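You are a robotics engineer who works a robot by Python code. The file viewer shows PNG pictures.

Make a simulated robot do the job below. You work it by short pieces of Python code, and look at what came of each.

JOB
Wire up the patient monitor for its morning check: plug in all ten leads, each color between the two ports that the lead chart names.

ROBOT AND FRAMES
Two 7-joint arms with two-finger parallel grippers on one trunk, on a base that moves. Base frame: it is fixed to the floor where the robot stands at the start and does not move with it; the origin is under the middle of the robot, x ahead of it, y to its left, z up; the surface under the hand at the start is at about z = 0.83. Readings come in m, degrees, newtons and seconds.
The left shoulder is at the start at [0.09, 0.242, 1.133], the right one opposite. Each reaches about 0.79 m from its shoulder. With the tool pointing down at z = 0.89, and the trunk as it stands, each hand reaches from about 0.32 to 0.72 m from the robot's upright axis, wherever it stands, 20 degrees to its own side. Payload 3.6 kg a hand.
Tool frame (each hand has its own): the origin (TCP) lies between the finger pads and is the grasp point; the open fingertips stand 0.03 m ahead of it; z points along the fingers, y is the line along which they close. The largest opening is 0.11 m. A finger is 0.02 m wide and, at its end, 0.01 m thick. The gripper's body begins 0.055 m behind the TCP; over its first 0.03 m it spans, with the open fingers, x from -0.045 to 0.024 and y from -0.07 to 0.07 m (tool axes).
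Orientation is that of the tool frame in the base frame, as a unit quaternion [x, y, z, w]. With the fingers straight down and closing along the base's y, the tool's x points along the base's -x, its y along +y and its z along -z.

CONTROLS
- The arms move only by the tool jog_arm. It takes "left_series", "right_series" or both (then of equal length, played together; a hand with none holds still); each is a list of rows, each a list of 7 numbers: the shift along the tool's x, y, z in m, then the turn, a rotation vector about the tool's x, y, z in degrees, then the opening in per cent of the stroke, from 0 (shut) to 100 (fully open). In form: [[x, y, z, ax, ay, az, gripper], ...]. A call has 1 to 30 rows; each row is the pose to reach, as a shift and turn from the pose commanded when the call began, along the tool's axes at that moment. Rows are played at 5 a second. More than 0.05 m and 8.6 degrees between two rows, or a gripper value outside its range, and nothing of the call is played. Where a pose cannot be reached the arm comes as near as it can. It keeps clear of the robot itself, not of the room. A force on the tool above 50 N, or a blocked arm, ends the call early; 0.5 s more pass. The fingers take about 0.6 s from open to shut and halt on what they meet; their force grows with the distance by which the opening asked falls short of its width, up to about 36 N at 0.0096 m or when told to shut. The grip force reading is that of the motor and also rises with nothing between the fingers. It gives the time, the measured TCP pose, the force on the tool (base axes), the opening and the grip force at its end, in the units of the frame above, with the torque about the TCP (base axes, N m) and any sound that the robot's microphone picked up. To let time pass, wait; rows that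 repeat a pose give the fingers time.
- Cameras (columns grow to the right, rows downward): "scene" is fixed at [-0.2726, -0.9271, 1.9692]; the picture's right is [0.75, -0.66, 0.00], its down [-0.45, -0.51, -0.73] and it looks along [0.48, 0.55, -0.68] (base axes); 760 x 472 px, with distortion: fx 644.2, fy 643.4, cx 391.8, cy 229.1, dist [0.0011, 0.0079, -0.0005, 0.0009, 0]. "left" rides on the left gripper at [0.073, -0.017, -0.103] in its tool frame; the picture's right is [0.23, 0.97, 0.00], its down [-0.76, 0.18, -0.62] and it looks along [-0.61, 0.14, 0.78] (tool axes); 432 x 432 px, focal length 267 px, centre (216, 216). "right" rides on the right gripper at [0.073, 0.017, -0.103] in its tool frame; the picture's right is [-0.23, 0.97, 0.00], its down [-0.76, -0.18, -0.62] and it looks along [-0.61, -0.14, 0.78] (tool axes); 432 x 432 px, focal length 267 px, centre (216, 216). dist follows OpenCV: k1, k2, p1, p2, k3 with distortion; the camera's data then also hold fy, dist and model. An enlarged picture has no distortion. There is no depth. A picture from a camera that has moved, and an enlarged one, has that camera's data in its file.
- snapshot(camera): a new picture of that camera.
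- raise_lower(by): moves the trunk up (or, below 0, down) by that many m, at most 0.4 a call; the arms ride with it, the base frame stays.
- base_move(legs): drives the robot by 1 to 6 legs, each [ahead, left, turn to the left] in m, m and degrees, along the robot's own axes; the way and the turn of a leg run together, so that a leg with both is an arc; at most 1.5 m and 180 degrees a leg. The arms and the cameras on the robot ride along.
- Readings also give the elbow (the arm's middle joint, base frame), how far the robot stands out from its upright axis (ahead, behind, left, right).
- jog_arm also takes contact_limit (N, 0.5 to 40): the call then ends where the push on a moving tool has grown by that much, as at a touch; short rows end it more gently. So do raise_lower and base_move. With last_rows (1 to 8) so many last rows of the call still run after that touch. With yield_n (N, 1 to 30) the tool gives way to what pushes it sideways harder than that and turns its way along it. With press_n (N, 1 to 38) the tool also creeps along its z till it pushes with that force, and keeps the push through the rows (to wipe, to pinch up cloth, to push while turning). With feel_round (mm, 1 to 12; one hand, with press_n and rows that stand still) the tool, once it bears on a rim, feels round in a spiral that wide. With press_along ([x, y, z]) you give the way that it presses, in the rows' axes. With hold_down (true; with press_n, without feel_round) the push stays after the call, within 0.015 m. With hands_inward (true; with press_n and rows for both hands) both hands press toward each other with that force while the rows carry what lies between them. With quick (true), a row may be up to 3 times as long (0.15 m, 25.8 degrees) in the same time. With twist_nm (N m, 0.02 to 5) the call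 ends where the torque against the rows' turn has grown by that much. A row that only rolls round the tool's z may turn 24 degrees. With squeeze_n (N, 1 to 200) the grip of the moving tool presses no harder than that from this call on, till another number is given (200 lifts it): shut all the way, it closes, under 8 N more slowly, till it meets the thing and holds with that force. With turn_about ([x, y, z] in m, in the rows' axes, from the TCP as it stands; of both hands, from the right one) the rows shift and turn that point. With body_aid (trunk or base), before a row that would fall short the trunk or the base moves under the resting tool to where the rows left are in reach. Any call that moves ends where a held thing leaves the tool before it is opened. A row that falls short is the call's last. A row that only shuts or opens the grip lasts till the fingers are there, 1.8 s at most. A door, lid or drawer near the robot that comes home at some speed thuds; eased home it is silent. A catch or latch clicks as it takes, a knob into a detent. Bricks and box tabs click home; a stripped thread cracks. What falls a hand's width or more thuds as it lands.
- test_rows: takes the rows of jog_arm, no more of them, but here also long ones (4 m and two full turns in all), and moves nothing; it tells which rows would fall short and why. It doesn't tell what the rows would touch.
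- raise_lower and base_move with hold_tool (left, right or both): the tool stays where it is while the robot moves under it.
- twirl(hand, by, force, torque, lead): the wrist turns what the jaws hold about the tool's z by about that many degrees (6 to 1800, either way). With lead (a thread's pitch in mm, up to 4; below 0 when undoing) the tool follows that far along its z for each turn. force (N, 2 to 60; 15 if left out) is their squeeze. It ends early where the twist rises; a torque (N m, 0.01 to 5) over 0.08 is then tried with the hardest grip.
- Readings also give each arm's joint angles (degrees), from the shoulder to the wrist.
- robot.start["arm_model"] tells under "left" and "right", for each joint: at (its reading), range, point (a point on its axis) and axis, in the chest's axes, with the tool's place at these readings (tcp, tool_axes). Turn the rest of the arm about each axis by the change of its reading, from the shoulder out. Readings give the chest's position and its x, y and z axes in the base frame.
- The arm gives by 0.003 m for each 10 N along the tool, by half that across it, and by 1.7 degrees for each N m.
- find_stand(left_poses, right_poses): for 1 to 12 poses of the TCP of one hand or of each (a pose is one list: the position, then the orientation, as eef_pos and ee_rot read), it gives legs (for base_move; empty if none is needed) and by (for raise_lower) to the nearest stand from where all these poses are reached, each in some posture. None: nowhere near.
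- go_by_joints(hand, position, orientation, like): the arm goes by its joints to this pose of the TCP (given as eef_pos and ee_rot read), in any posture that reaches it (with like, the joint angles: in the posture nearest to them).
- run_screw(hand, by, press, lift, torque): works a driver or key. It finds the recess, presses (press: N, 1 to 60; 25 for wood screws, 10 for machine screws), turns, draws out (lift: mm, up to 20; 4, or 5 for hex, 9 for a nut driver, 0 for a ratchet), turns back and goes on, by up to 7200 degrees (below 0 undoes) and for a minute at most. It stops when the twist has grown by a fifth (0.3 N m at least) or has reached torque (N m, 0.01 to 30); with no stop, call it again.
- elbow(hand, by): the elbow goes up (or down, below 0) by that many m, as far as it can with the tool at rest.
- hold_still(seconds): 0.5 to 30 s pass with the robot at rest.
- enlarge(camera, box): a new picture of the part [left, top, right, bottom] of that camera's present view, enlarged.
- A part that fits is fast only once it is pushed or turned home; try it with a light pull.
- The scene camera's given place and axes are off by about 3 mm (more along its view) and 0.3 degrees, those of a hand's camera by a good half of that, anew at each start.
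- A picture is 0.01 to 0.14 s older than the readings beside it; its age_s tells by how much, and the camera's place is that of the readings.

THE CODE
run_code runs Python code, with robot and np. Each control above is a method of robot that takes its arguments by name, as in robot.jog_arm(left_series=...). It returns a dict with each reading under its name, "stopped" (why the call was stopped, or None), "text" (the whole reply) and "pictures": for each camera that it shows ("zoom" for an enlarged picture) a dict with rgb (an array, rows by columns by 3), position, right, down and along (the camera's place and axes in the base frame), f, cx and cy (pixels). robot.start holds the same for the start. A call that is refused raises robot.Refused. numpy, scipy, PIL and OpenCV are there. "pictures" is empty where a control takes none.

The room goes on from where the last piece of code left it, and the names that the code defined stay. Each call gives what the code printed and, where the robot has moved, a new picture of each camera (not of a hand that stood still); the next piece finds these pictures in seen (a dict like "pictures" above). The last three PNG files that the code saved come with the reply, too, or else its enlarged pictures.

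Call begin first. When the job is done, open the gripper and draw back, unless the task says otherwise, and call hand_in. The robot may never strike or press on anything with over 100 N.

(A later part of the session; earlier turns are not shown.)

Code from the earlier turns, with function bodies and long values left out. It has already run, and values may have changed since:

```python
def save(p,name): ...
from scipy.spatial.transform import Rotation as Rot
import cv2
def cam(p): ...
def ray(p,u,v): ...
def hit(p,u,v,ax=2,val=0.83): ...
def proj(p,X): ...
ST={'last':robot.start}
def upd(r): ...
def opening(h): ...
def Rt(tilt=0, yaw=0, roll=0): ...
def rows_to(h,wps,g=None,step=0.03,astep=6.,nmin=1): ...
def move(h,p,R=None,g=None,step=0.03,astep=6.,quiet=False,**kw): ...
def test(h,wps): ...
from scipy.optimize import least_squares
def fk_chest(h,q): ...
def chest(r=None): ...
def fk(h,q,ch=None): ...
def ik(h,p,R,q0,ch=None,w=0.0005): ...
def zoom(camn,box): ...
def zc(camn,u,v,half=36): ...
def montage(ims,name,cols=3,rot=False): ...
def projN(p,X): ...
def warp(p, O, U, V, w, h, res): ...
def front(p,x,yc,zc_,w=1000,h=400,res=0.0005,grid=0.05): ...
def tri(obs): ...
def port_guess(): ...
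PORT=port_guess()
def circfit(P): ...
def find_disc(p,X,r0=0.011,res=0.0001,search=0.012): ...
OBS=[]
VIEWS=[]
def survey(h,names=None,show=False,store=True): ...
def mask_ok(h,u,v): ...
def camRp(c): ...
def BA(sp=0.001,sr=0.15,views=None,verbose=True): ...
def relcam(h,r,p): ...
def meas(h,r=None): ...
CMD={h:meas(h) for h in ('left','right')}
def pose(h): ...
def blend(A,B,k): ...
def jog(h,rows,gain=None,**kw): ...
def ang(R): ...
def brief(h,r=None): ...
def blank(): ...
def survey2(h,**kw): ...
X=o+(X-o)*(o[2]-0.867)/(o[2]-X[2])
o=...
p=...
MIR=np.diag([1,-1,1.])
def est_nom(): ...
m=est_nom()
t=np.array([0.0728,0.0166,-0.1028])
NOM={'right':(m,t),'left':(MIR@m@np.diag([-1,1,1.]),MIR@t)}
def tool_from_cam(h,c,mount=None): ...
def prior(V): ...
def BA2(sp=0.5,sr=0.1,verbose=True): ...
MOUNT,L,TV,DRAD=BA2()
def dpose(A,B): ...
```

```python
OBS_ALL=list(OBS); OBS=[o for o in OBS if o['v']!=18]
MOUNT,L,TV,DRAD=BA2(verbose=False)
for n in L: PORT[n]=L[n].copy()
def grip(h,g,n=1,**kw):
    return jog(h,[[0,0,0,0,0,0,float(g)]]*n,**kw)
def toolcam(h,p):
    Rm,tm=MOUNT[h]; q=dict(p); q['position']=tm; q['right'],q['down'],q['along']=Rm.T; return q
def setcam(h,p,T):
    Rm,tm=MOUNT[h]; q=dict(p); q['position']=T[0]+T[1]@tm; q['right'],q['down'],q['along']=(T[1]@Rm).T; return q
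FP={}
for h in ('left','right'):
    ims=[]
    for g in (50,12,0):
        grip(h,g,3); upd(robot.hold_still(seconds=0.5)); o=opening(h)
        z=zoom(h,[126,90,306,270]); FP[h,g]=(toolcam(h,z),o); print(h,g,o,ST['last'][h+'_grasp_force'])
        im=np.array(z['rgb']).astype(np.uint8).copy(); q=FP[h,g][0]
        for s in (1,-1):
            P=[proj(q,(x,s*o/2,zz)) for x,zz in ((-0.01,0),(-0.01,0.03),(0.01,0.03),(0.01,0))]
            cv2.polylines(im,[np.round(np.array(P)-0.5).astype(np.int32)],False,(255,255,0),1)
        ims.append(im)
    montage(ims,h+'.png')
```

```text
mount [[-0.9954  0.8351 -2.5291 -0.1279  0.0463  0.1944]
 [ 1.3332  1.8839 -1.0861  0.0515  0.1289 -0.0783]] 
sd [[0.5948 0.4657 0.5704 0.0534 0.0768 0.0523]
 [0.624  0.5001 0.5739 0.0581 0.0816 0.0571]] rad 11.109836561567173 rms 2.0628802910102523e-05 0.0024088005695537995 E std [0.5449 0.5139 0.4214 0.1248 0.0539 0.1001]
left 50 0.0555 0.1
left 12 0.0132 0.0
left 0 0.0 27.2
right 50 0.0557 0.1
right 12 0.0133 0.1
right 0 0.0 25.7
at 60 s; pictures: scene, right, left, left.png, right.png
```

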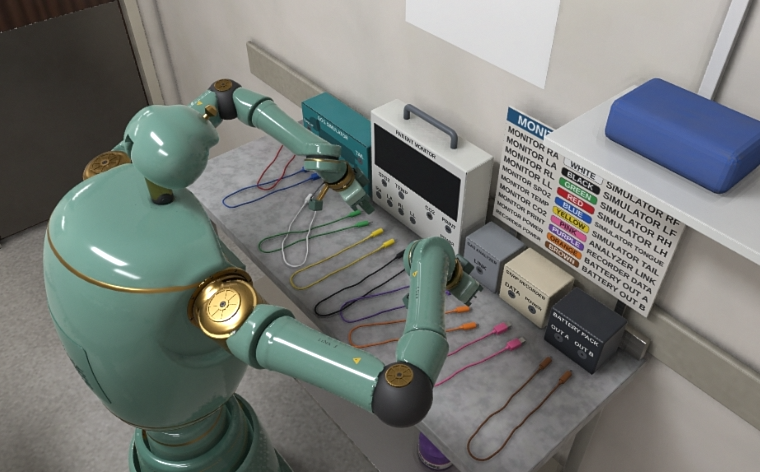

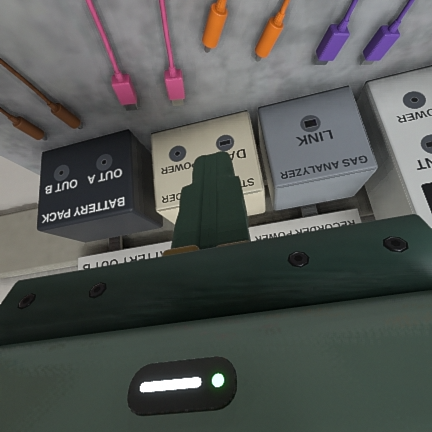

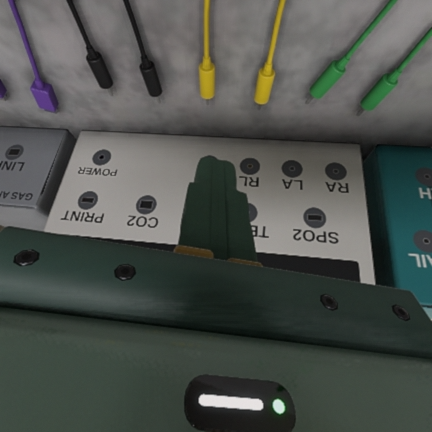

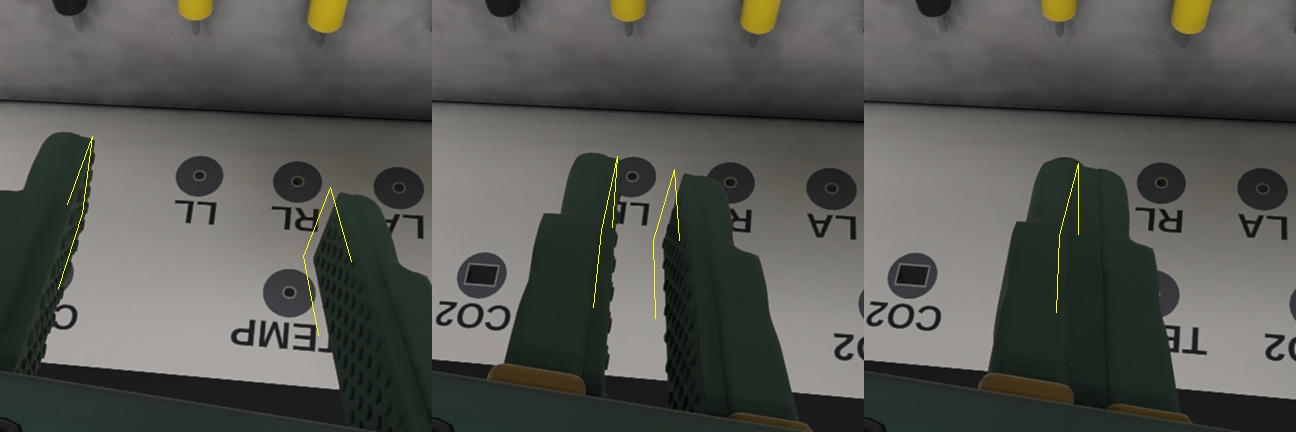

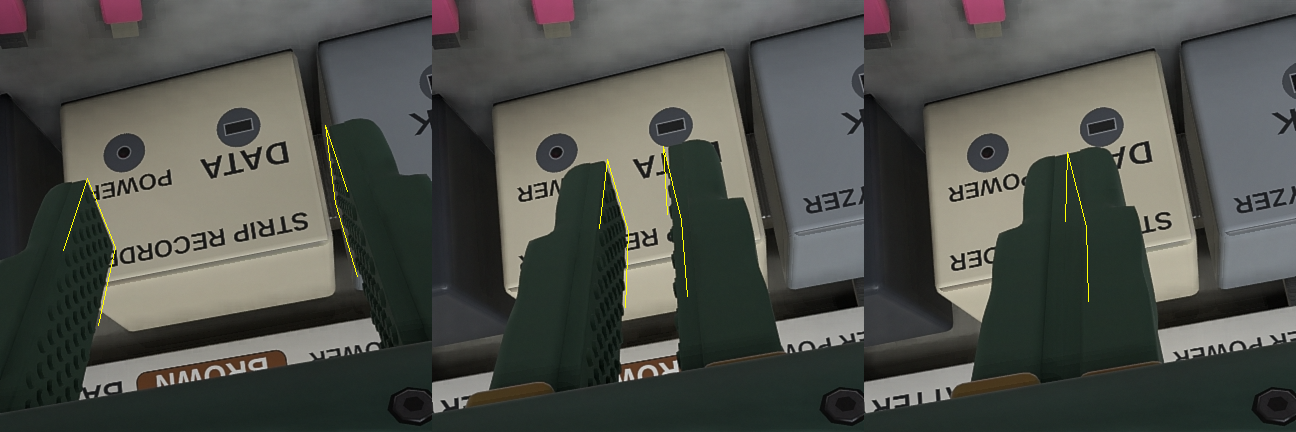

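```python
FZ={}
for h in ('left','right'):
    ims=[]
    for g in (70,12):
        grip(h,g,3); upd(robot.hold_still(seconds=0.5)); o=opening(h)
        base=toolcam(h,dict(f=267.2,cx=216,cy=216))
        for s in (-1,1):
            u,v=proj(base,(0,s*o/2,0.03)); z=zc(h,u,v); q=toolcam(h,z); FZ[h,g,s]=(q,o)
            im=(255*(np.array(z['rgb'])/255.)**0.6).astype(np.uint8).copy()
            P=[proj(q,(x,s*o/2,zz)) for x,zz in ((-0.01,0),(-0.01,0.03),(0.01,0.03),(0.01,0))]
            cv2.polylines(im,[np.round(np.array(P)-0.5).astype(np.int32)],False,(255,255,0),1)
            print(h,g,s,o,P[1],P[2]); ims.append(im)
    montage(ims,h+'.png',cols=2)
```

```text
left 70 -1 0.0765 [210.3713 307.177 ] [224.3577 111.7998]
left 70 1 0.0765 [179.0767 295.8921] [252.9353 126.6404]
left 12 -1 0.0137 [199.3789 305.5693] [240.0967 121.6022]
left 12 1 0.0137 [191.4531 302.5291] [242.8515 123.229 ]
right 70 -1 0.0773 [253.9005 298.3887] [176.8502 127.8232]
right 70 1 0.0773 [221.5033 310.6302] [204.5185 113.229 ]
right 12 -1 0.0137 [244.0113 302.9256] [189.5197 122.0235]
right 12 1 0.0137 [235.5405 305.3527] [191.6521 119.7067]
at 67 s; pictures: scene, right, left, left.png, right.png
```

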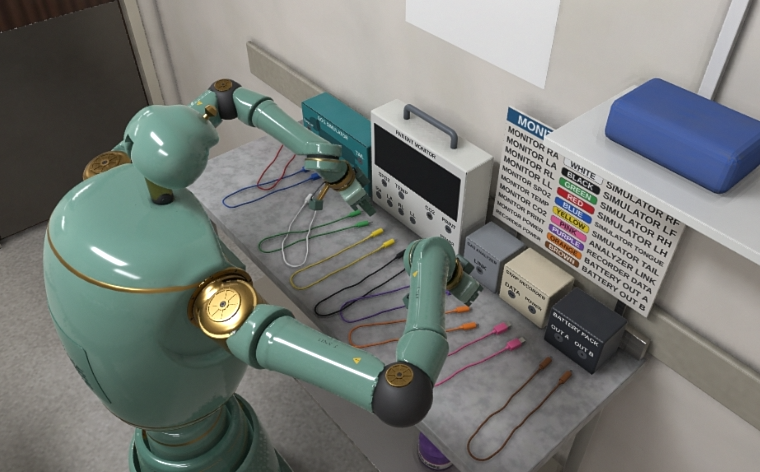

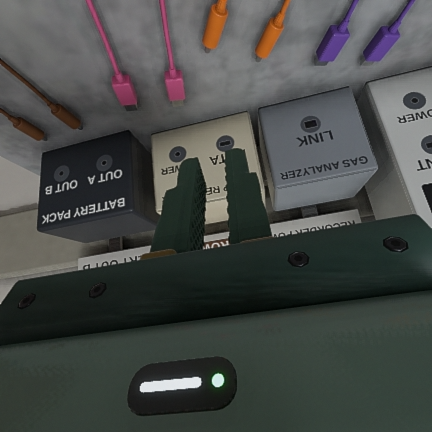

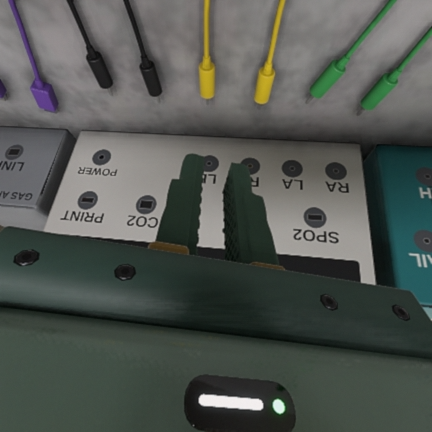

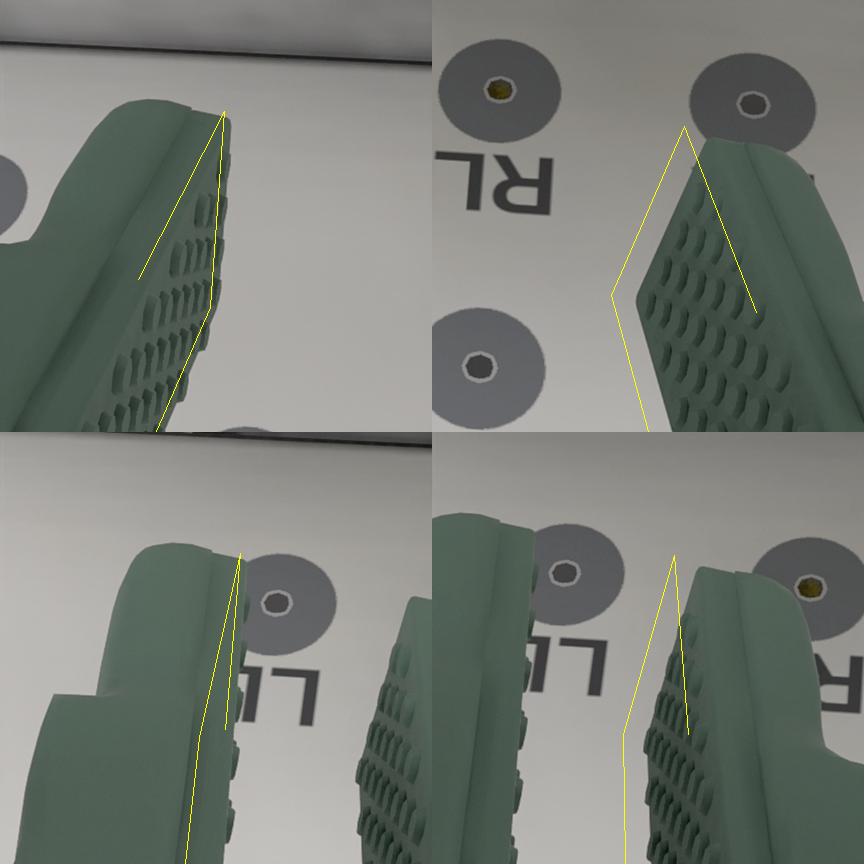

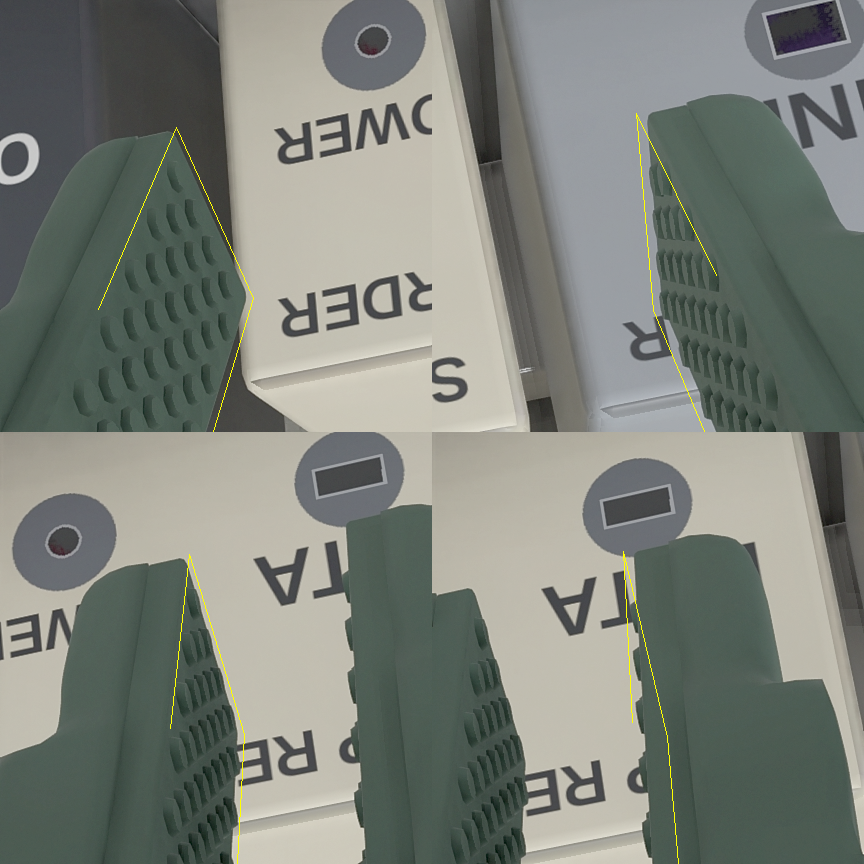

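```python
# refit with the translation of the mounts tied to the finger measurement
MT0={'right':MOUNT['right'][1]+np.array([0,-0.00035,0]),'left':MOUNT['left'][1]+np.array([0.0002,-0.00135,0.0001])}
def BA3():
    views=sorted({o['v'] for o in OBS}); obs=OBS; names=sorted({o['n'] for o in obs})
    vi={v:i for i,v in enumerate(views)}; ni={n:i for i,n in enumerate(names)}
    PR=[prior(VIEWS[v]) for v in views]; hs=np.array([0 if VIEWS[v]['h']=='right' else 1 for v in views])
    ov=np.array([vi[o['v']] for o in obs]); on=np.array([ni[o['n']] for o in obs]); xy=np.array([o['xy'] for o in obs]); rr=np.array([o['r'] for o in obs])
    TP=np.array([a[0] for a in PR]); TR=np.array([a[1] for a in PR]); nv=len(views); nn=len(names)
    NR=np.array([MOUNT['right'][0],MOUNT['left'][0]]); NT=np.array([MT0['right'],MT0['left']])
    def un(x): return x[:12].reshape(2,6),x[12:12+3*nn].reshape(nn,3),x[12+3*nn:12+3*nn+6*nv].reshape(nv,6),x[-1]
    def mounts(M):
        dR=Rot.from_rotvec(np.radians(M[:,3:])).as_matrix(); f0=np.array([0,0,0.03])
        return dR@NR,np.einsum('nij,nj->ni',dR,NT-f0)+f0+M[:,:3]*1e-3
    def f(x,raw=False):
        M,L,E,rad=un(x); MR,MT=mounts(M)
        Rw=Rot.from_rotvec(np.radians(E[:,3:])).as_matrix()@TR
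        R=Rw@MR[hs]; P=TP+E[:,:3]*1e-3+np.einsum('nij,nj->ni',Rw,MT[hs])
        c=np.einsum('nji,nj->ni',R[ov],L[on]*1e-3-P[ov])
        e=(c[:,:2]/c[:,2:]-xy); er=(rad*1e-3/c[:,2]-rr)/rr
        if raw: return e,er
        return np.r_[e.ravel()/1.5e-4,er/0.003,(E[:,:3]/0.5).ravel(),(E[:,3:]/0.08).ravel(),(M[:,:3]/np.array([0.3,0.08,0.3])).ravel(),(M[:,3:]/0.25).ravel(),(rad-11)/0.2]
    x0=np.r_[np.zeros(12),np.array([PORT[n] for n in names]).ravel()*1e3,np.zeros(6*nv),11]
    s=least_squares(f,x0,loss='soft_l1',f_scale=3); M,L,E,rad=un(s.x); e,er=f(s.x,True)
    print('mount',M,'rad',rad,'rms',e.std(),er.std(),'E std',E.std(0),'E mean R',E[hs==0].mean(0),'L',E[hs==1].mean(0))
    MR,MT=mounts(M); TV={v:(TP[vi[v]]+E[vi[v],:3]*1e-3,Rot.from_rotvec(np.radians(E[vi[v],3:])).as_matrix()@TR[vi[v]]) for v in views}
    return {'right':(MR[0],MT[0]),'left':(MR[1],MT[1])},{n:L[ni[n]]*1e-3 for n in names},TV,rad*1e-3
MOUNT,L,TV,DRAD=BA3()
for n in L: PORT[n]=L[n].copy(); print(n,(L[n]*1e3).round(2))
ZT=0.8333
def top(p,z=None,xc=0.40,yc=0.0,w=1360,h=500,res=0.001):
    return warp(p,(xc,yc,ZT+0.002 if z is None else z),(0,-1,0),(-1,0,0),w,h,res)
def topgrid(im,xc,yc,res,grid=0.05):
    im=im.copy(); h,w=im.shape[:2]
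    for y in np.arange(np.ceil((yc-w/2*res)/grid)*grid,yc+w/2*res,grid):
        i=int(round(w/2-(y-yc)/res)); cv2.line(im,(i,h-1),(i,h-10),(255,255,0),1); cv2.putText(im,f'{y:.2f}',(i-16,h-14),0,0.38,(255,255,0),1)
        for x in np.arange(np.ceil((xc-h/2*res)/grid)*grid,xc+h/2*res,grid): cv2.circle(im,(i,int(round(h/2-(x-xc)/res))),1,(0,255,255),-1)
    for x in np.arange(np.ceil((xc-h/2*res)/grid)*grid,xc+h/2*res,grid):
        j=int(round(h/2-(x-xc)/res)); cv2.line(im,(0,j),(10,j),(255,255,0),1); cv2.putText(im,f'{x:.2f}',(12,j+4),0,0.38,(255,255,0),1)
    return im
def snap(h): return robot.snapshot(camera=h)['pictures'][h]
def camfix(h,p): return setcam(h,p,blend(tool_from_cam(h,p),meas(h),0.5))
def mosaic(pics,xc=0.40,yc=0.0,w=1360,h=500,res=0.001):
    out=np.zeros((h,w,3),np.uint8); best=np.full((h,w),1e9)
    i,j=np.meshgrid(np.arange(w)-w/2,np.arange(h)-h/2); X=np.stack([xc-j*res,yc-i*res,np.full(i.shape,ZT+0.002)],-1)
    for hh,p in pics:
        u,v=projN(p,X); uu=u if hh=='right' else 432-u
        ok=(u>2)&(u<430)&(v>2)&(v<265-uu/432*62)
        fing=(abs(uu-215)<60)&(v>140)
        d=np.linalg.norm(X-p['position'],axis=-1)+0.5*abs(X[...,1]-p['position'][1])+fing*1.0
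        d=np.where(ok,d,1e9); m=d<best; out[m]=top(p,None,xc,yc,w,h,res)[m]; best=np.minimum(best,d)
    return topgrid(out,xc,yc,res)
pics=[]
for h,ys in (('left',(0.08,0.27,0.45)),('right',(-0.45,-0.3,-0.12))):
    for y in ys:
        tg=((0.33,y,1.08),Rt(-5))
        tx=test(h,[tg])
        if 'every' not in tx: print(h,y,tx); continue
        move(h,*tg); pics.append((h,camfix(h,snap(h))))
save(dict(rgb=mosaic(pics)),'a.png')
```

```text
mount [[ 0.0574 -0.0258 -0.0684  0.023   0.0308  0.0256]
 [-0.0514  0.0514 -0.0607  0.0151  0.006   0.0087]] rad 11.092385952089323 rms 3.656896760270527e-05 0.002318136602685794 E std [0.5616 0.5584 0.4758 0.1181 0.0394 0.0986] E mean R [ 0.0111 -0.1126 -0.0093  0.0077  0.0006 -0.0063] L [ 0.0613  0.2323  0.017   0.0047  0.0018 -0.0055]
CO2 [583.43 -87.42 924.63]
DATA [ 583.14 -362.93  869.33]
LA [583.61  62.93 869.36]
LF [583.62 328.77 869.49]
LH [583.64 198.37 869.41]
LINK [ 583.37 -262.85  869.28]
LL [583.46 -27.3  869.4 ]
OUTA [ 566.17 -511.3   868.85]
OUTB [ 567.63 -571.42  868.83]
POWER [ 583.6  -152.65  869.22]
PRINT [ 583.3  -152.52  924.65]
RA [583.67 108.29 869.36]
RF [583.74 379.09 869.45]
RH [583.62 248.49 869.45]
RL [583.53  17.81 869.39]
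RPOWER [ 583.26 -422.96  869.18]
SPO2 [583.7   85.06 924.61]
TAIL [583.88 185.37 939.66]
TEMP [583.52  17.76 924.65]
TONGUE [583.71 422.23 924.69]
L t=68.7 p=[0.3301 0.0787 1.0796] tilt=-4.8 yaw=0.1 roll=-0.1 F=[-0.7  0.  -0.1] open=0.0137 gf=0.0 stop=None
L t=70.7 p=[0.3298 0.2702 1.0809] tilt=-4.9 yaw=0.0 roll=-0.1 F=[-0.7 -0.4  0.5] open=0.0137 gf=0.0 stop=None
left 0.45 left hand would fall short: row 2, 3, 4 (row 2: joint 7 at its end (1 is at the shoulder); short by 0.042 m and 0.0 degrees; another posture of the arm reaches the last pose; with body_aid the robot looks for a place from which the rows are in reach)
right -0.45 right hand would fall short: row 3, 4 (row 3: joint 3, 7 at its end (1 is at the shoulder); short by 0.038 m and 10.0 degrees; another posture of the arm reaches the last pose; with body_aid the robot looks for a place from which the rows are in reach)
R t=72.6 p=[ 0.3307 -0.2997  1.0807] tilt=-4.7 yaw=-0.0 roll=0.0 F=[ 0.1 -0.1 -0.4] open=0.0137 gf=0.1 stop=None
R t=74.3 p=[ 0.3311 -0.1185  1.079 ] tilt=-5.2 yaw=-0.1 roll=0.1 F=[ 0.  -0.3  0.6] open=0.0137 gf=0.0 stop=None
at 74 s; pictures: scene, right, left, a.png
```

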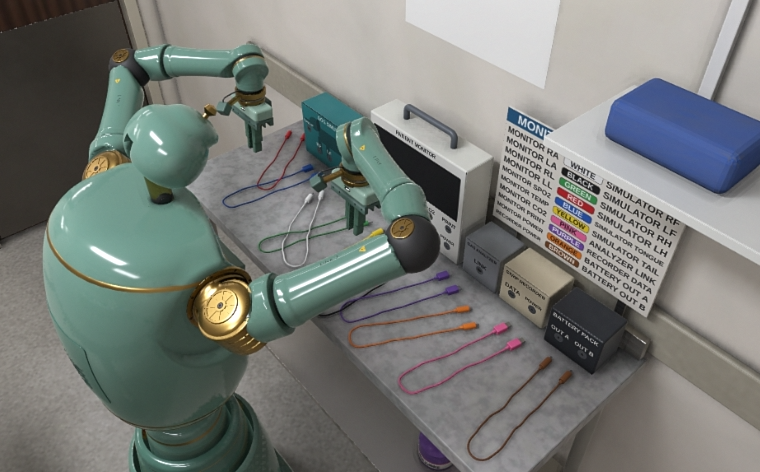

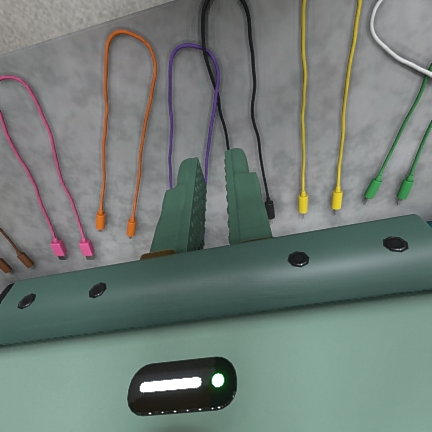

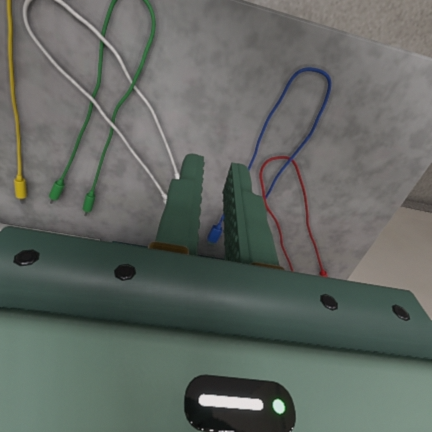

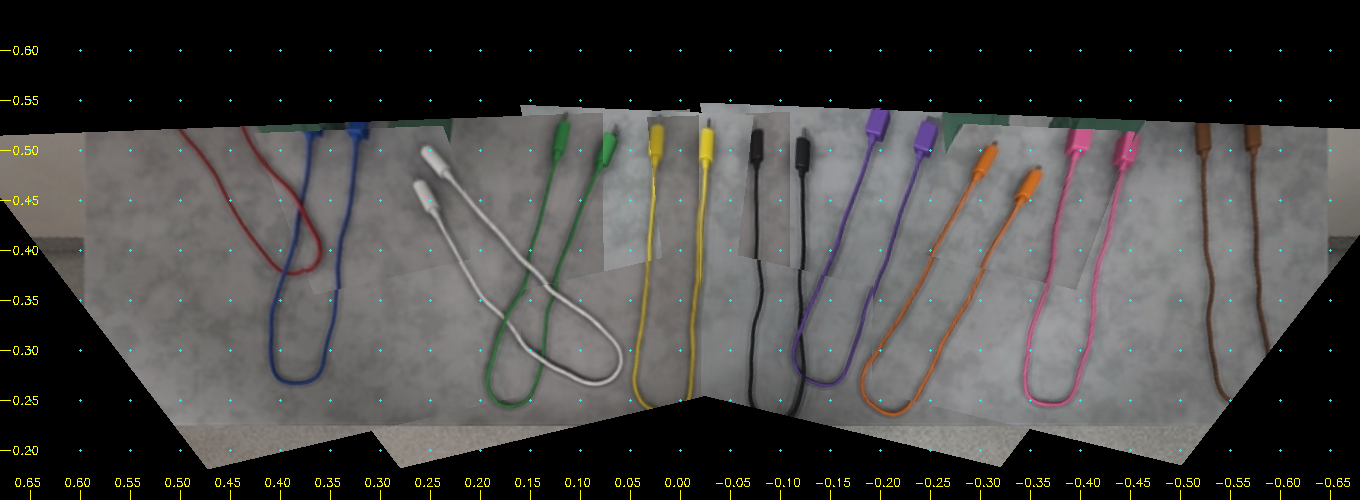

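```python
zs=[zc('left',278,178,40),zc('left',112,100,40),zc('left',100,40,40),zc('right',208,70,45)]
montage(zs,'a.png',cols=2,rot=True)
z=zoom('scene',[488,118,600,250]); z2=zoom('scene',[555,150,685,305]); montage([z,z2],'b.png',cols=1)
```

```text
at 74 s; pictures: a.png, b.png
```

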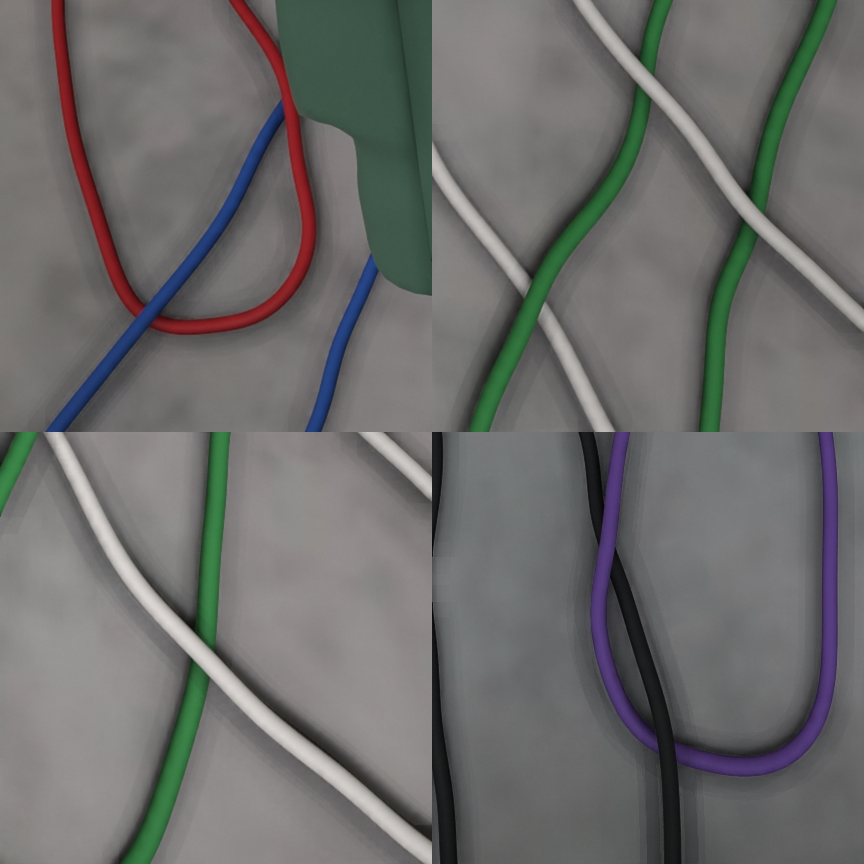

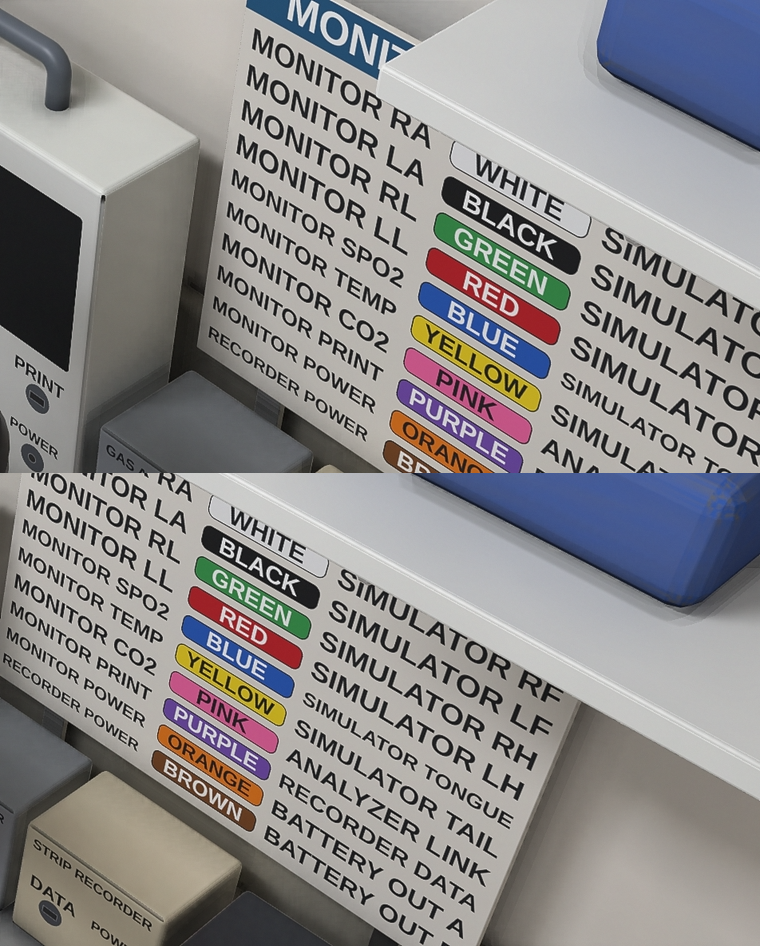

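```python
def in_finger(h,u,v):
    base=toolcam(h,dict(f=267.2,cx=216,cy=216)); o=opening(h)
    for s in (-1,1):
        P=np.array([proj(base,(x,s*(o/2+y),z)) for x in (-0.01,0.01) for y,z in ((0,0.03),(0.01,0.03),(0,-0.05),(0.022,-0.05),(0.016,0.005))],np.float32)
        if cv2.pointPolygonTest(cv2.convexHull(P),(float(u),float(v)),True)>-2: return True
    return False
LOC={}
def localize(h,nmax=5,must=(),setcmd=True,settle=True,minfrac=0.55,show=False):
    if settle: upd(robot.hold_still(seconds=0.5))
    p=snap(h); T0=blend(tool_from_cam(h,p),meas(h),0.5); pc=setcam(h,p,T0)
    cand=[]
    for n,X in PORT.items():
        dd=X-pc['position']; dep=dd@pc['along']
        if dep<0.05 or np.linalg.norm(dd)>0.45: continue
        u,v=proj(pc,X)
        if not mask_ok(h,u,v) or min(u,432-u,v)<267*0.012/dep: continue
        if in_finger(h,u,v) and n not in must: continue
        cand.append((np.linalg.norm(dd)+(0.08 if n in PLUGGED else 0)-(1 if n in must else 0),n,u,v,dep))
    ob=[]; D=[]
    for _,n,u,v,dep in sorted(cand):
        if len(ob)>=nmax: break
        z=setcam(h,zc(h,u,v,int(max(36,267*0.02/dep))),T0); d=find_disc(z,PORT[n],search=0.005)
        if d and d['frac']>minfrac and abs(d['r']/DRAD-1)<0.03 and np.linalg.norm(d['X']-PORT[n])<0.005:
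            c=np.array([z['right'],z['down'],z['along']])@(d['X']-z['position']); ob.append((n,c[:2]/c[2],d['r']/c[2],d['frac'])); D.append(cv2.resize(d['dbg'],(260,260)))
    Rm,tm=MOUNT[h]
    def TT(x): return T0[0]+x[:3]*1e-3,Rot.from_rotvec(np.radians(x[3:])).as_matrix()@T0[1]
    def f(x,raw=False):
        P,R=TT(x); e=[]
        for n,xy,r,fr in ob:
            c=(R@Rm).T@(PORT[n]-P-R@tm); w=1 if fr>0.85 else 0.5
            e+=list((c[:2]/c[2]-xy)*c[2]/(0.00006)*w)+[(DRAD/c[2]/r-1)/0.004*w]
        return np.array(e) if raw else np.r_[e,x[:3]/0.6,x[3:]/0.09]
    s=least_squares(f,np.zeros(6),loss='soft_l1',f_scale=3); T=TT(s.x); e=f(s.x,True)
    print(f"  loc {h[0]}: {[o[0] for o in ob]} d={s.x.round(2)} maxres={abs(e).max() if len(e) else 0:.1f} vs cmd {dpose(T,CMD[h])}")
    if show and D: montage(D,'s.png',cols=5)
    if not ob: T=blend(CMD[h],T,0.5)
    if setcmd: CMD[h]=T
    LOC[h]=dict(T=T,pic=setcam(h,p,T),ob=ob); return T
PLUGGED=set()
def look(h,X,size=0.03):
    pc=LOC[h]['pic']; u,v=proj(pc,X); dep=(np.asarray(X)-pc['position'])@pc['along']
    return setcam(h,zc(h,u,v,int(min(216,max(36,267*size/dep)))),LOC[h]['T'])
move('right',(0.36,-0.25,1.05),Rt(20),g=100)
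GV=[]
for p,R in [((0.50,0.12,0.925),Rt(25,-15)),((0.44,0.10,0.93),Rt(-10,-15)),((0.50,0.10,0.92),Rt(20,-60))]:
    tx=test('left',[(p,R)])
    if 'every' not in tx: print(tx); continue
    move('left',p,R,g=100); localize('left'); GV.append(look('left',(0.515,0.12,0.84)))
montage(GV,'a.png',rot=True)
```

```text
R t=75.9 p=[ 0.361  -0.2496  1.0488] tilt=19.9 yaw=0.2 roll=-0.3 F=[ 0.  -0.6 -0.3] open=0.1100 gf=0.0 stop=None
L t=78.5 p=[0.5002 0.1196 0.9251] tilt=24.7 yaw=-15.1 roll=0.2 F=[ 0.4 -0.8  0.5] open=0.1094 gf=0.0 stop=None
  loc l: ['RA', 'LA', 'RL', 'RH'] d=[-0.19  0.83  0.36  0.02 -0.01 -0.02] maxres=0.9 vs cmd [-0.44  0.21  0.16  0.12  0.09 -0.05]
L t=80.6 p=[0.4402 0.1003 0.9284] tilt=-9.9 yaw=-15.1 roll=-0.0 F=[0.2 0.1 0.3] open=0.1094 gf=0.1 stop=None
  loc l: [] d=[0. 0. 0. 0. 0. 0.] maxres=0.0 vs cmd [-0.13 -0.56 -0.76 -0.08  0.01 -0.04]
left hand would fall short: row 1, 2, 3, 4, 5 (row 1: joint 7 at its end (1 is at the shoulder); short by 0.006 m and 5.0 degrees; another posture of the arm reaches the last pose; with body_aid the robot looks for a place from which the rows are in reach)
at 81 s; pictures: scene, right, left, a.png
```

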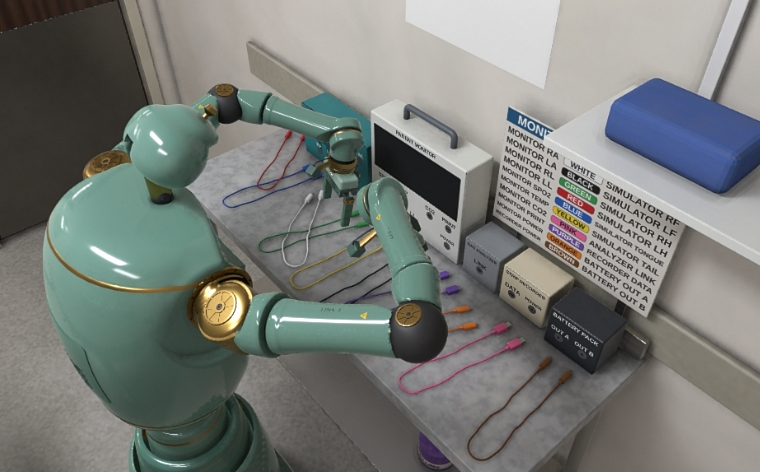

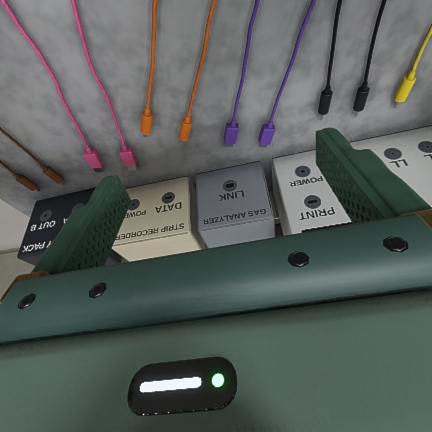

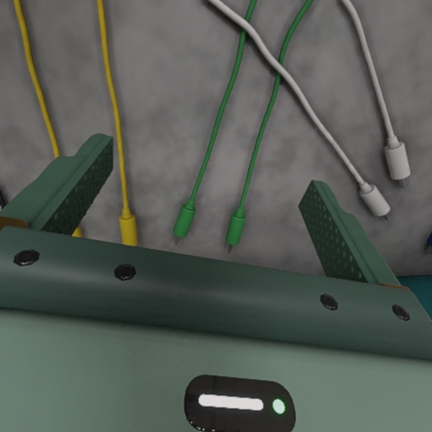

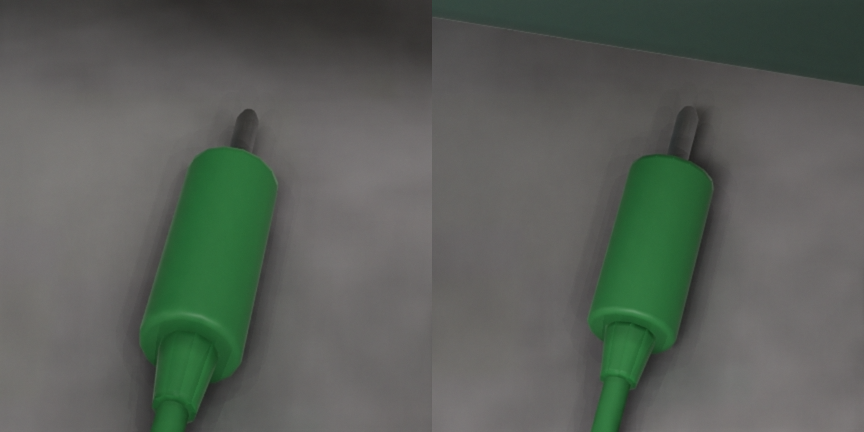

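```python
for p,R in [((0.50,0.15,0.915),Rt(25,35)),((0.50,0.08,0.90),Rt(30,5))]:
    tx=test('left',[(p,R)])
    if 'every' not in tx: print(tx); continue
    move('left',p,R,g=100); localize('left'); GV.append(look('left',(0.515,0.12,0.84)))
def Rplug(yaw,pitch=0,roll=0): return Rot.from_euler('ZYX',[yaw,-pitch,roll],degrees=True).as_matrix()
def body_pts(dim):
    # origin: middle of the body's front face, x forward
    if dim['k']=='cyl':
        th=np.linspace(0,2*np.pi,48,endpoint=False); r=dim['w']/2; Lb=dim['L']; e=dim.get('e',0.0012); P=[]
        for x,rr in ((0,r-e*0.5),(-e*0.5,r),(-Lb+e,r),(-Lb+e*0.3,r-e*0.3),(-Lb,r-e)): P.append(np.c_[np.full(48,x),rr*np.cos(th),rr*np.sin(th)])
        return np.vstack(P)
    e=dim.get('e',0.0012); S=np.array([[a,b,c] for a in (-1,0,1) for b in (-1,0,1) for c in (-1,0,1) if (a,b,c)!=(0,0,0)],float); S/=np.linalg.norm(S,axis=1)[:,None]
    C=np.array([[x,y,z] for x in (-e,-dim['L']+e) for y in (-dim['w']/2+e,dim['w']/2-e) for z in (-dim['h']/2+e,dim['h']/2-e)])
    return (C[:,None]+e*S[None]).reshape(-1,3)
def pj(p,X): return np.stack(projN(p,np.asarray(X,float)),-1)
def score_img(rgb,col):
    a=cv2.GaussianBlur(np.asarray(rgb).astype(np.float32),(0,0),0.8); r,g,b=a[...,0],a[...,1],a[...,2]; s=r+g+b+30
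    if col=='white': return np.log(s)*0.5
    if col=='black': return -np.log(s)*0.5
    return dict(green=g-(r+b)/2,red=r-(g+b)/2,blue=b-(r+g)/2,yellow=(r+g)/2-b,orange=r-b,brown=r-b,pink=(r*2+b)/3-g,purple=(r+b*2)/3-g)[col]/s*2
def hull_samples(p,Xw,n=90):
    U=pj(p,Xw).astype(np.float32); idx=cv2.convexHull(U,returnPoints=False)[:,0]
    A=U[idx].astype(float); B=np.roll(A,-1,0); XA=Xw[idx]; ib=np.roll(idx,-1); ln=np.linalg.norm(B-A,axis=1); cs=np.r_[0,np.cumsum(ln)]
    s=(np.arange(n)+0.5)/n*cs[-1]; k=np.searchsorted(cs,s)-1; t=(s-cs[k])/ln[k]
    N=(B-A)[k][:,::-1]*[1,-1]/ln[k][:,None]; Q=A[k]+(B-A)[k]*t[:,None]
    N*=np.sign(((Q-U.mean(0))*N).sum(1))[:,None]
    return idx[k],ib[k],t,N
def fit_plug(views,col,dim,x0,free=('x','y','yaw'),wins=(0.004,0.002,0.001,0.0006),sig=None,occl=None):
    # x0: dict x,y,z,yaw,pitch,roll (front-face middle)
    st=dict(pitch=0,roll=0); st.update(x0); st.update({k:dim[k] for k in ('L','w','h') if k in dim}); st0=dict(st)
    sc={k:(1 if k in('yaw','pitch','roll') else 1e-3) for k in st}
    SI=[score_img(p['rgb'],col) for p in views]
    def world(s):
        d=dict(dim); d.update({k:s[k] for k in ('L','w','h') if k in s}); B=body_pts(d)
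        return B@Rplug(s['yaw'],s['pitch'],s['roll']).T+[s['x'],s['y'],s['z']]
    for win in wins:
        Xw=world(st); data=[]; Rp=Rplug(st['yaw'],st['pitch'],st['roll']); O=np.array([st['x'],st['y'],st['z']])
        for p,S in zip(views,SI):
            ia,ib,t,N=hull_samples(p,Xw); U=pj(p,Xw); Q=U[ia]*(1-t[:,None])+U[ib]*t[:,None]
            ppm=p['f']/((O-p['position'])@p['along']); ds=np.arange(-win*ppm,win*ppm+0.01,0.5)
            mx=(Q[:,:1]+N[:,:1]*ds-0.5).astype(np.float32); my=(Q[:,1:]+N[:,1:]*ds-0.5).astype(np.float32)
            f=lambda o:cv2.remap(S,(mx+N[:,:1]*o).astype(np.float32),(my+N[:,1:]*o).astype(np.float32),cv2.INTER_LINEAR,borderMode=cv2.BORDER_REPLICATE)
            G=f(-1.5)-f(1.5); k=G.argmax(1); g=G.max(1)
            ok=(g>max(0.02,0.3*np.median(g)))&(k>0)&(k<len(ds)-1)
            # leave out the strain relief
            th=np.linspace(0,2*np.pi,16); SR=np.vstack([np.c_[np.full(16,-st['L']-a),b*np.cos(th),b*np.sin(th)] for a,b in ((0,0.0042),(0.011,0.0032))])@Rp.T+O
            hl=cv2.convexHull(pj(p,SR).astype(np.float32)); ok&=np.array([cv2.pointPolygonTest(hl,(float(a),float(b)),False)<0 for a,b in Q])
            if occl: ok&=~occl(p,Q)
            data.append((p,ia[ok],ib[ok],t[ok],N[ok],(Q+N*ds[k][:,None])[ok],ppm))
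        def res(x,raw=False):
            s=dict(st); s.update({k:st[k]+v*sc[k] for k,v in zip(free,x)}); X=world(s); e=[]
            for p,ia,ib,t,N,E,ppm in data:
                U=pj(p,X); e.append((((U[ia]*(1-t[:,None])+U[ib]*t[:,None])-E)*N).sum(1)/ppm*1e3)
            e=np.concatenate(e)
            if raw: return e
            return np.r_[e,[0.15*(s[k]-st0[k])/sc[k]/v for k,v in (sig or {}).items()]]
        s=least_squares(res,np.zeros(len(free)),loss='cauchy',f_scale=win*1e3/4); e=res(s.x,True)
        st.update({k:st[k]+v*sc[k] for k,v in zip(free,s.x)})
    ims=[]
    for (p,ia,ib,t,N,E,ppm) in data:
        im=(255*(np.array(p['rgb'])/255.)**0.75).astype(np.uint8).copy(); U=pj(p,world(st))
        cv2.polylines(im,[np.round((cv2.convexHull(U.astype(np.float32))-0.5)*8).astype(np.int32)],True,(255,255,0) if col!='yellow' else (255,0,255),1,cv2.LINE_AA,3)
        for q in E: cv2.circle(im,(int(q[0]),int(q[1])),1,(255,0,0) if col!='red' else (0,255,255),-1)
        Rp=Rplug(st['yaw'],st['pitch'],st['roll']); tip=pj(p,np.array([st['x'],st['y'],st['z']])+Rp[:,0]*dim['tip'])
        cv2.drawMarker(im,(int(tip[0]),int(tip[1])),(0,255,255),0,12); ims.append(im)
    st['rms']=float(np.sqrt(np.median(e**2))); st['n']=int((abs(e)<0.25).sum())
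    return st,ims
def fs(st): return ' '.join(f"{k}={v*1e3:.2f}" if k in 'xyzLwh' else f"{k}={v:.2f}" for k,v in st.items())
DIM={'jack':dict(k='cyl',L=0.03,w=0.013,tip=0.012)}
g=GV[0]; a=hit(g,432-237,432-165,2,0.84); b=hit(g,432-192,432-345,2,0.84); print(a,b)
st,ims=fit_plug([GV[0],GV[2],GV[3]],'green',DIM['jack'],dict(x=a[0],y=a[1],z=0.84,yaw=np.degrees(np.arctan2(*(a-b)[1::-1]))),free=('x','y','z','yaw','pitch','L','w'),wins=(0.004,0.003,0.002,0.001,0.0006))
print(fs(st)); montage(ims,'a.png',rot=True)
```

```text
L t=83.6 p=[0.5001 0.1508 0.9155] tilt=25.1 yaw=35.3 roll=-0.2 F=[0.6 0.5 0.7] open=0.1094 gf=0.0 stop=None
  loc l: ['LH', 'RH'] d=[ 0.19  0.57  0.33  0.03 -0.01  0.01] maxres=0.7 vs cmd [ 1.27  0.86  0.19 -0.01 -0.04  0.17]
L t=85.7 p=[0.4977 0.0805 0.8994] tilt=30.1 yaw=4.9 roll=0.1 F=[-0.6  0.   0.6] open=0.1094 gf=0.0 stop=None
  loc l: ['LA', 'RL', 'RA'] d=[ 0.39 -0.15 -0.27 -0.01  0.   -0.  ] maxres=0.2 vs cmd [-0.5   0.04  0.14 -0.04 -0.15 -0.08]
[0.5242 0.117  0.84  ] [0.4954 0.1236 0.84  ]
pitch=0.13 roll=0.00 x=525.05 y=117.31 z=836.30 yaw=-13.07 L=28.72 w=13.21 rms=0.08 n=235.00
at 86 s; pictures: scene, left, a.png
```

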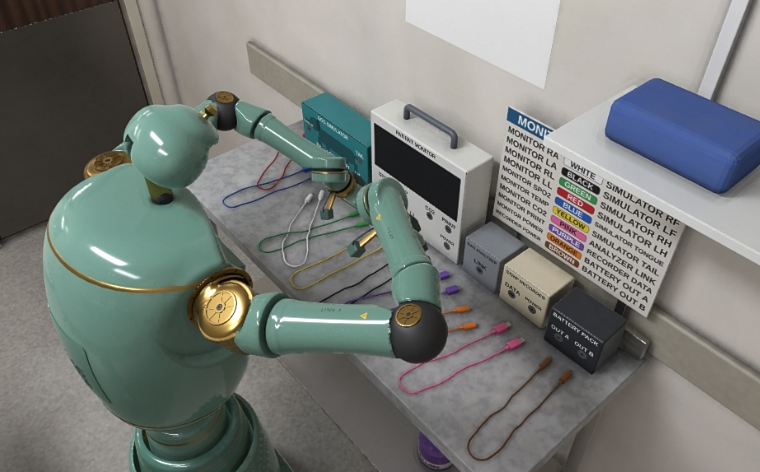

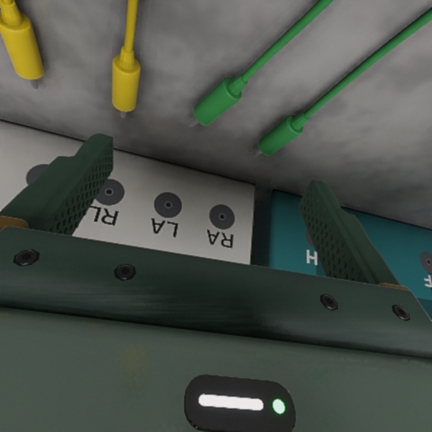

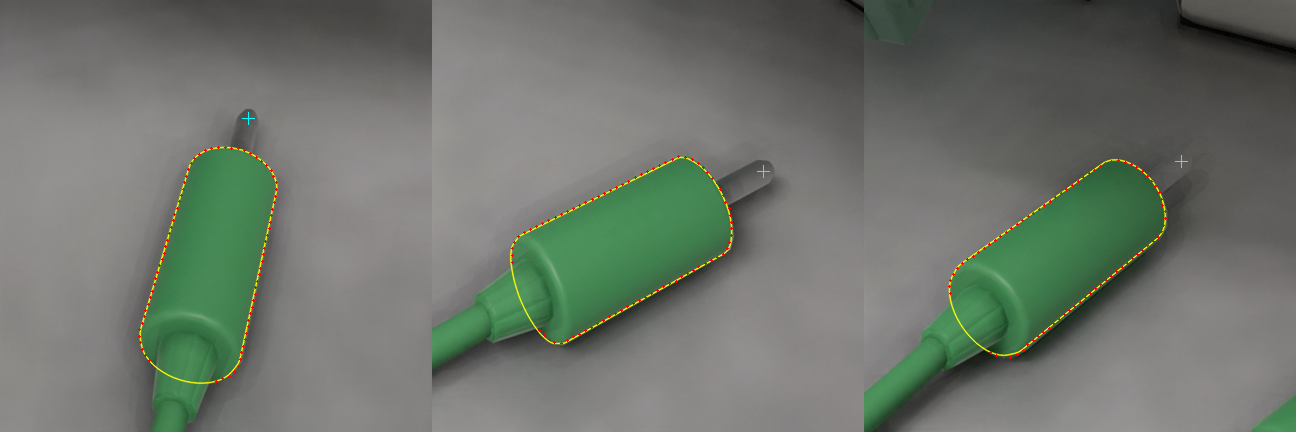

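```python
ZT=0.8297
DIM={'green':dict(k='cyl',L=0.0287,w=0.0132,tip=0.014)}
def hh(dim): return dim.get('h',dim['w'])
def grasp_pose(st,dim,tilt=25,back=0.022,clear=0.001):
    R=Rt(tilt,st['yaw']); fw=Rplug(st['yaw'])[:,0]
    c=np.array([st['x'],st['y'],ZT+clear])-fw*back
    return c-R@np.array([0.01,0,0.03]),R
def pct(w): return float(np.clip(w/0.11*100,0,100))
def plug_center(st,dim): return np.array([st['x'],st['y'],st['z']])-Rplug(st['yaw'],st.get('pitch',0))[:,0]*(dim['L']/2-0.002)
def finger_occl(h,T,o,grow=2):
    def f(p,Q):
        m=np.zeros(len(Q),bool)
        for s in (-1,1):
            P=np.array([(x,s*(o/2+y),z) for x in (-0.0102,0.0102) for y,z in ((0,0.03),(0.01,0.03),(0,-0.05),(0.022,-0.05),(0.016,0.005))])@T[1].T+T[0]
            hl=cv2.convexHull(pj(p,P).astype(np.float32)); m|=np.array([cv2.pointPolygonTest(hl,(float(a),float(b)),True)>-grow for a,b in Q])
        return m
    return f
PL={}
def see_plug(h,col,st,free=('x','y','yaw'),wins=(0.004,0.002,0.001,0.0006),sig=None,size=0.03):
    dim=DIM[col]; z=look(h,plug_center(st,dim),size)
    s,ims=fit_plug([z],col,dim,{k:st[k] for k in ('x','y','z','yaw','pitch','roll') if k in st},free=free,wins=wins,sig=sig,occl=finger_occl(h,LOC[h]['T'],opening(h)))
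    print('  plug',col,fs(s)); return s,ims[0],z
h='left'; col='green'; dim=DIM[col]
st['pitch']=0
P,R=grasp_pose(st,dim)
print(test(h,[(P+[0,0,0.05],R),(P,R)]))
move(h,P+[0,0,0.05],R,g=pct(dim['w']+0.013)); localize(h); st,im1,_=see_plug(h,col,st)
P,R=grasp_pose(st,dim)
move(h,P+[0,0,0.010],R,step=0.015); localize(h); st2,im2,_=see_plug(h,col,st,wins=(0.002,0.001,0.0006))
montage([im1,im2],'a.png',rot=True)
```

```text
every row is in reach
L t=87.4 p=[0.5013 0.1218 0.9126] tilt=24.9 yaw=-13.1 roll=-0.2 F=[ 0.8  0.1 -0.5] open=0.0257 gf=0.0 stop=None
  loc l: ['RA', 'LH', 'RL', 'RH', 'LL'] d=[-0.06  0.68 -0.01 -0.1   0.   -0.08] maxres=0.8 vs cmd [-0.09  0.48  0.54 -0.13  0.12  0.02]
  plug green pitch=0.00 roll=0.00 x=524.90 y=117.30 z=836.30 yaw=-13.01 L=28.70 w=13.20 rms=0.05 n=80.00
L t=88.8 p=[0.4991 0.123  0.8718] tilt=24.9 yaw=-13.0 roll=-0.1 F=[-0.5 -0.2  0.7] open=0.0257 gf=0.0 stop=None
  loc l: [] d=[0. 0. 0. 0. 0. 0.] maxres=0.0 vs cmd [ 0.13 -0.7  -2.01 -0.06  0.1   0.03]
  plug green pitch=0.00 roll=0.00 x=524.58 y=117.15 z=836.30 yaw=-13.05 L=28.70 w=13.20 rms=0.06 n=77.00
at 89 s; pictures: scene, left, a.png
```

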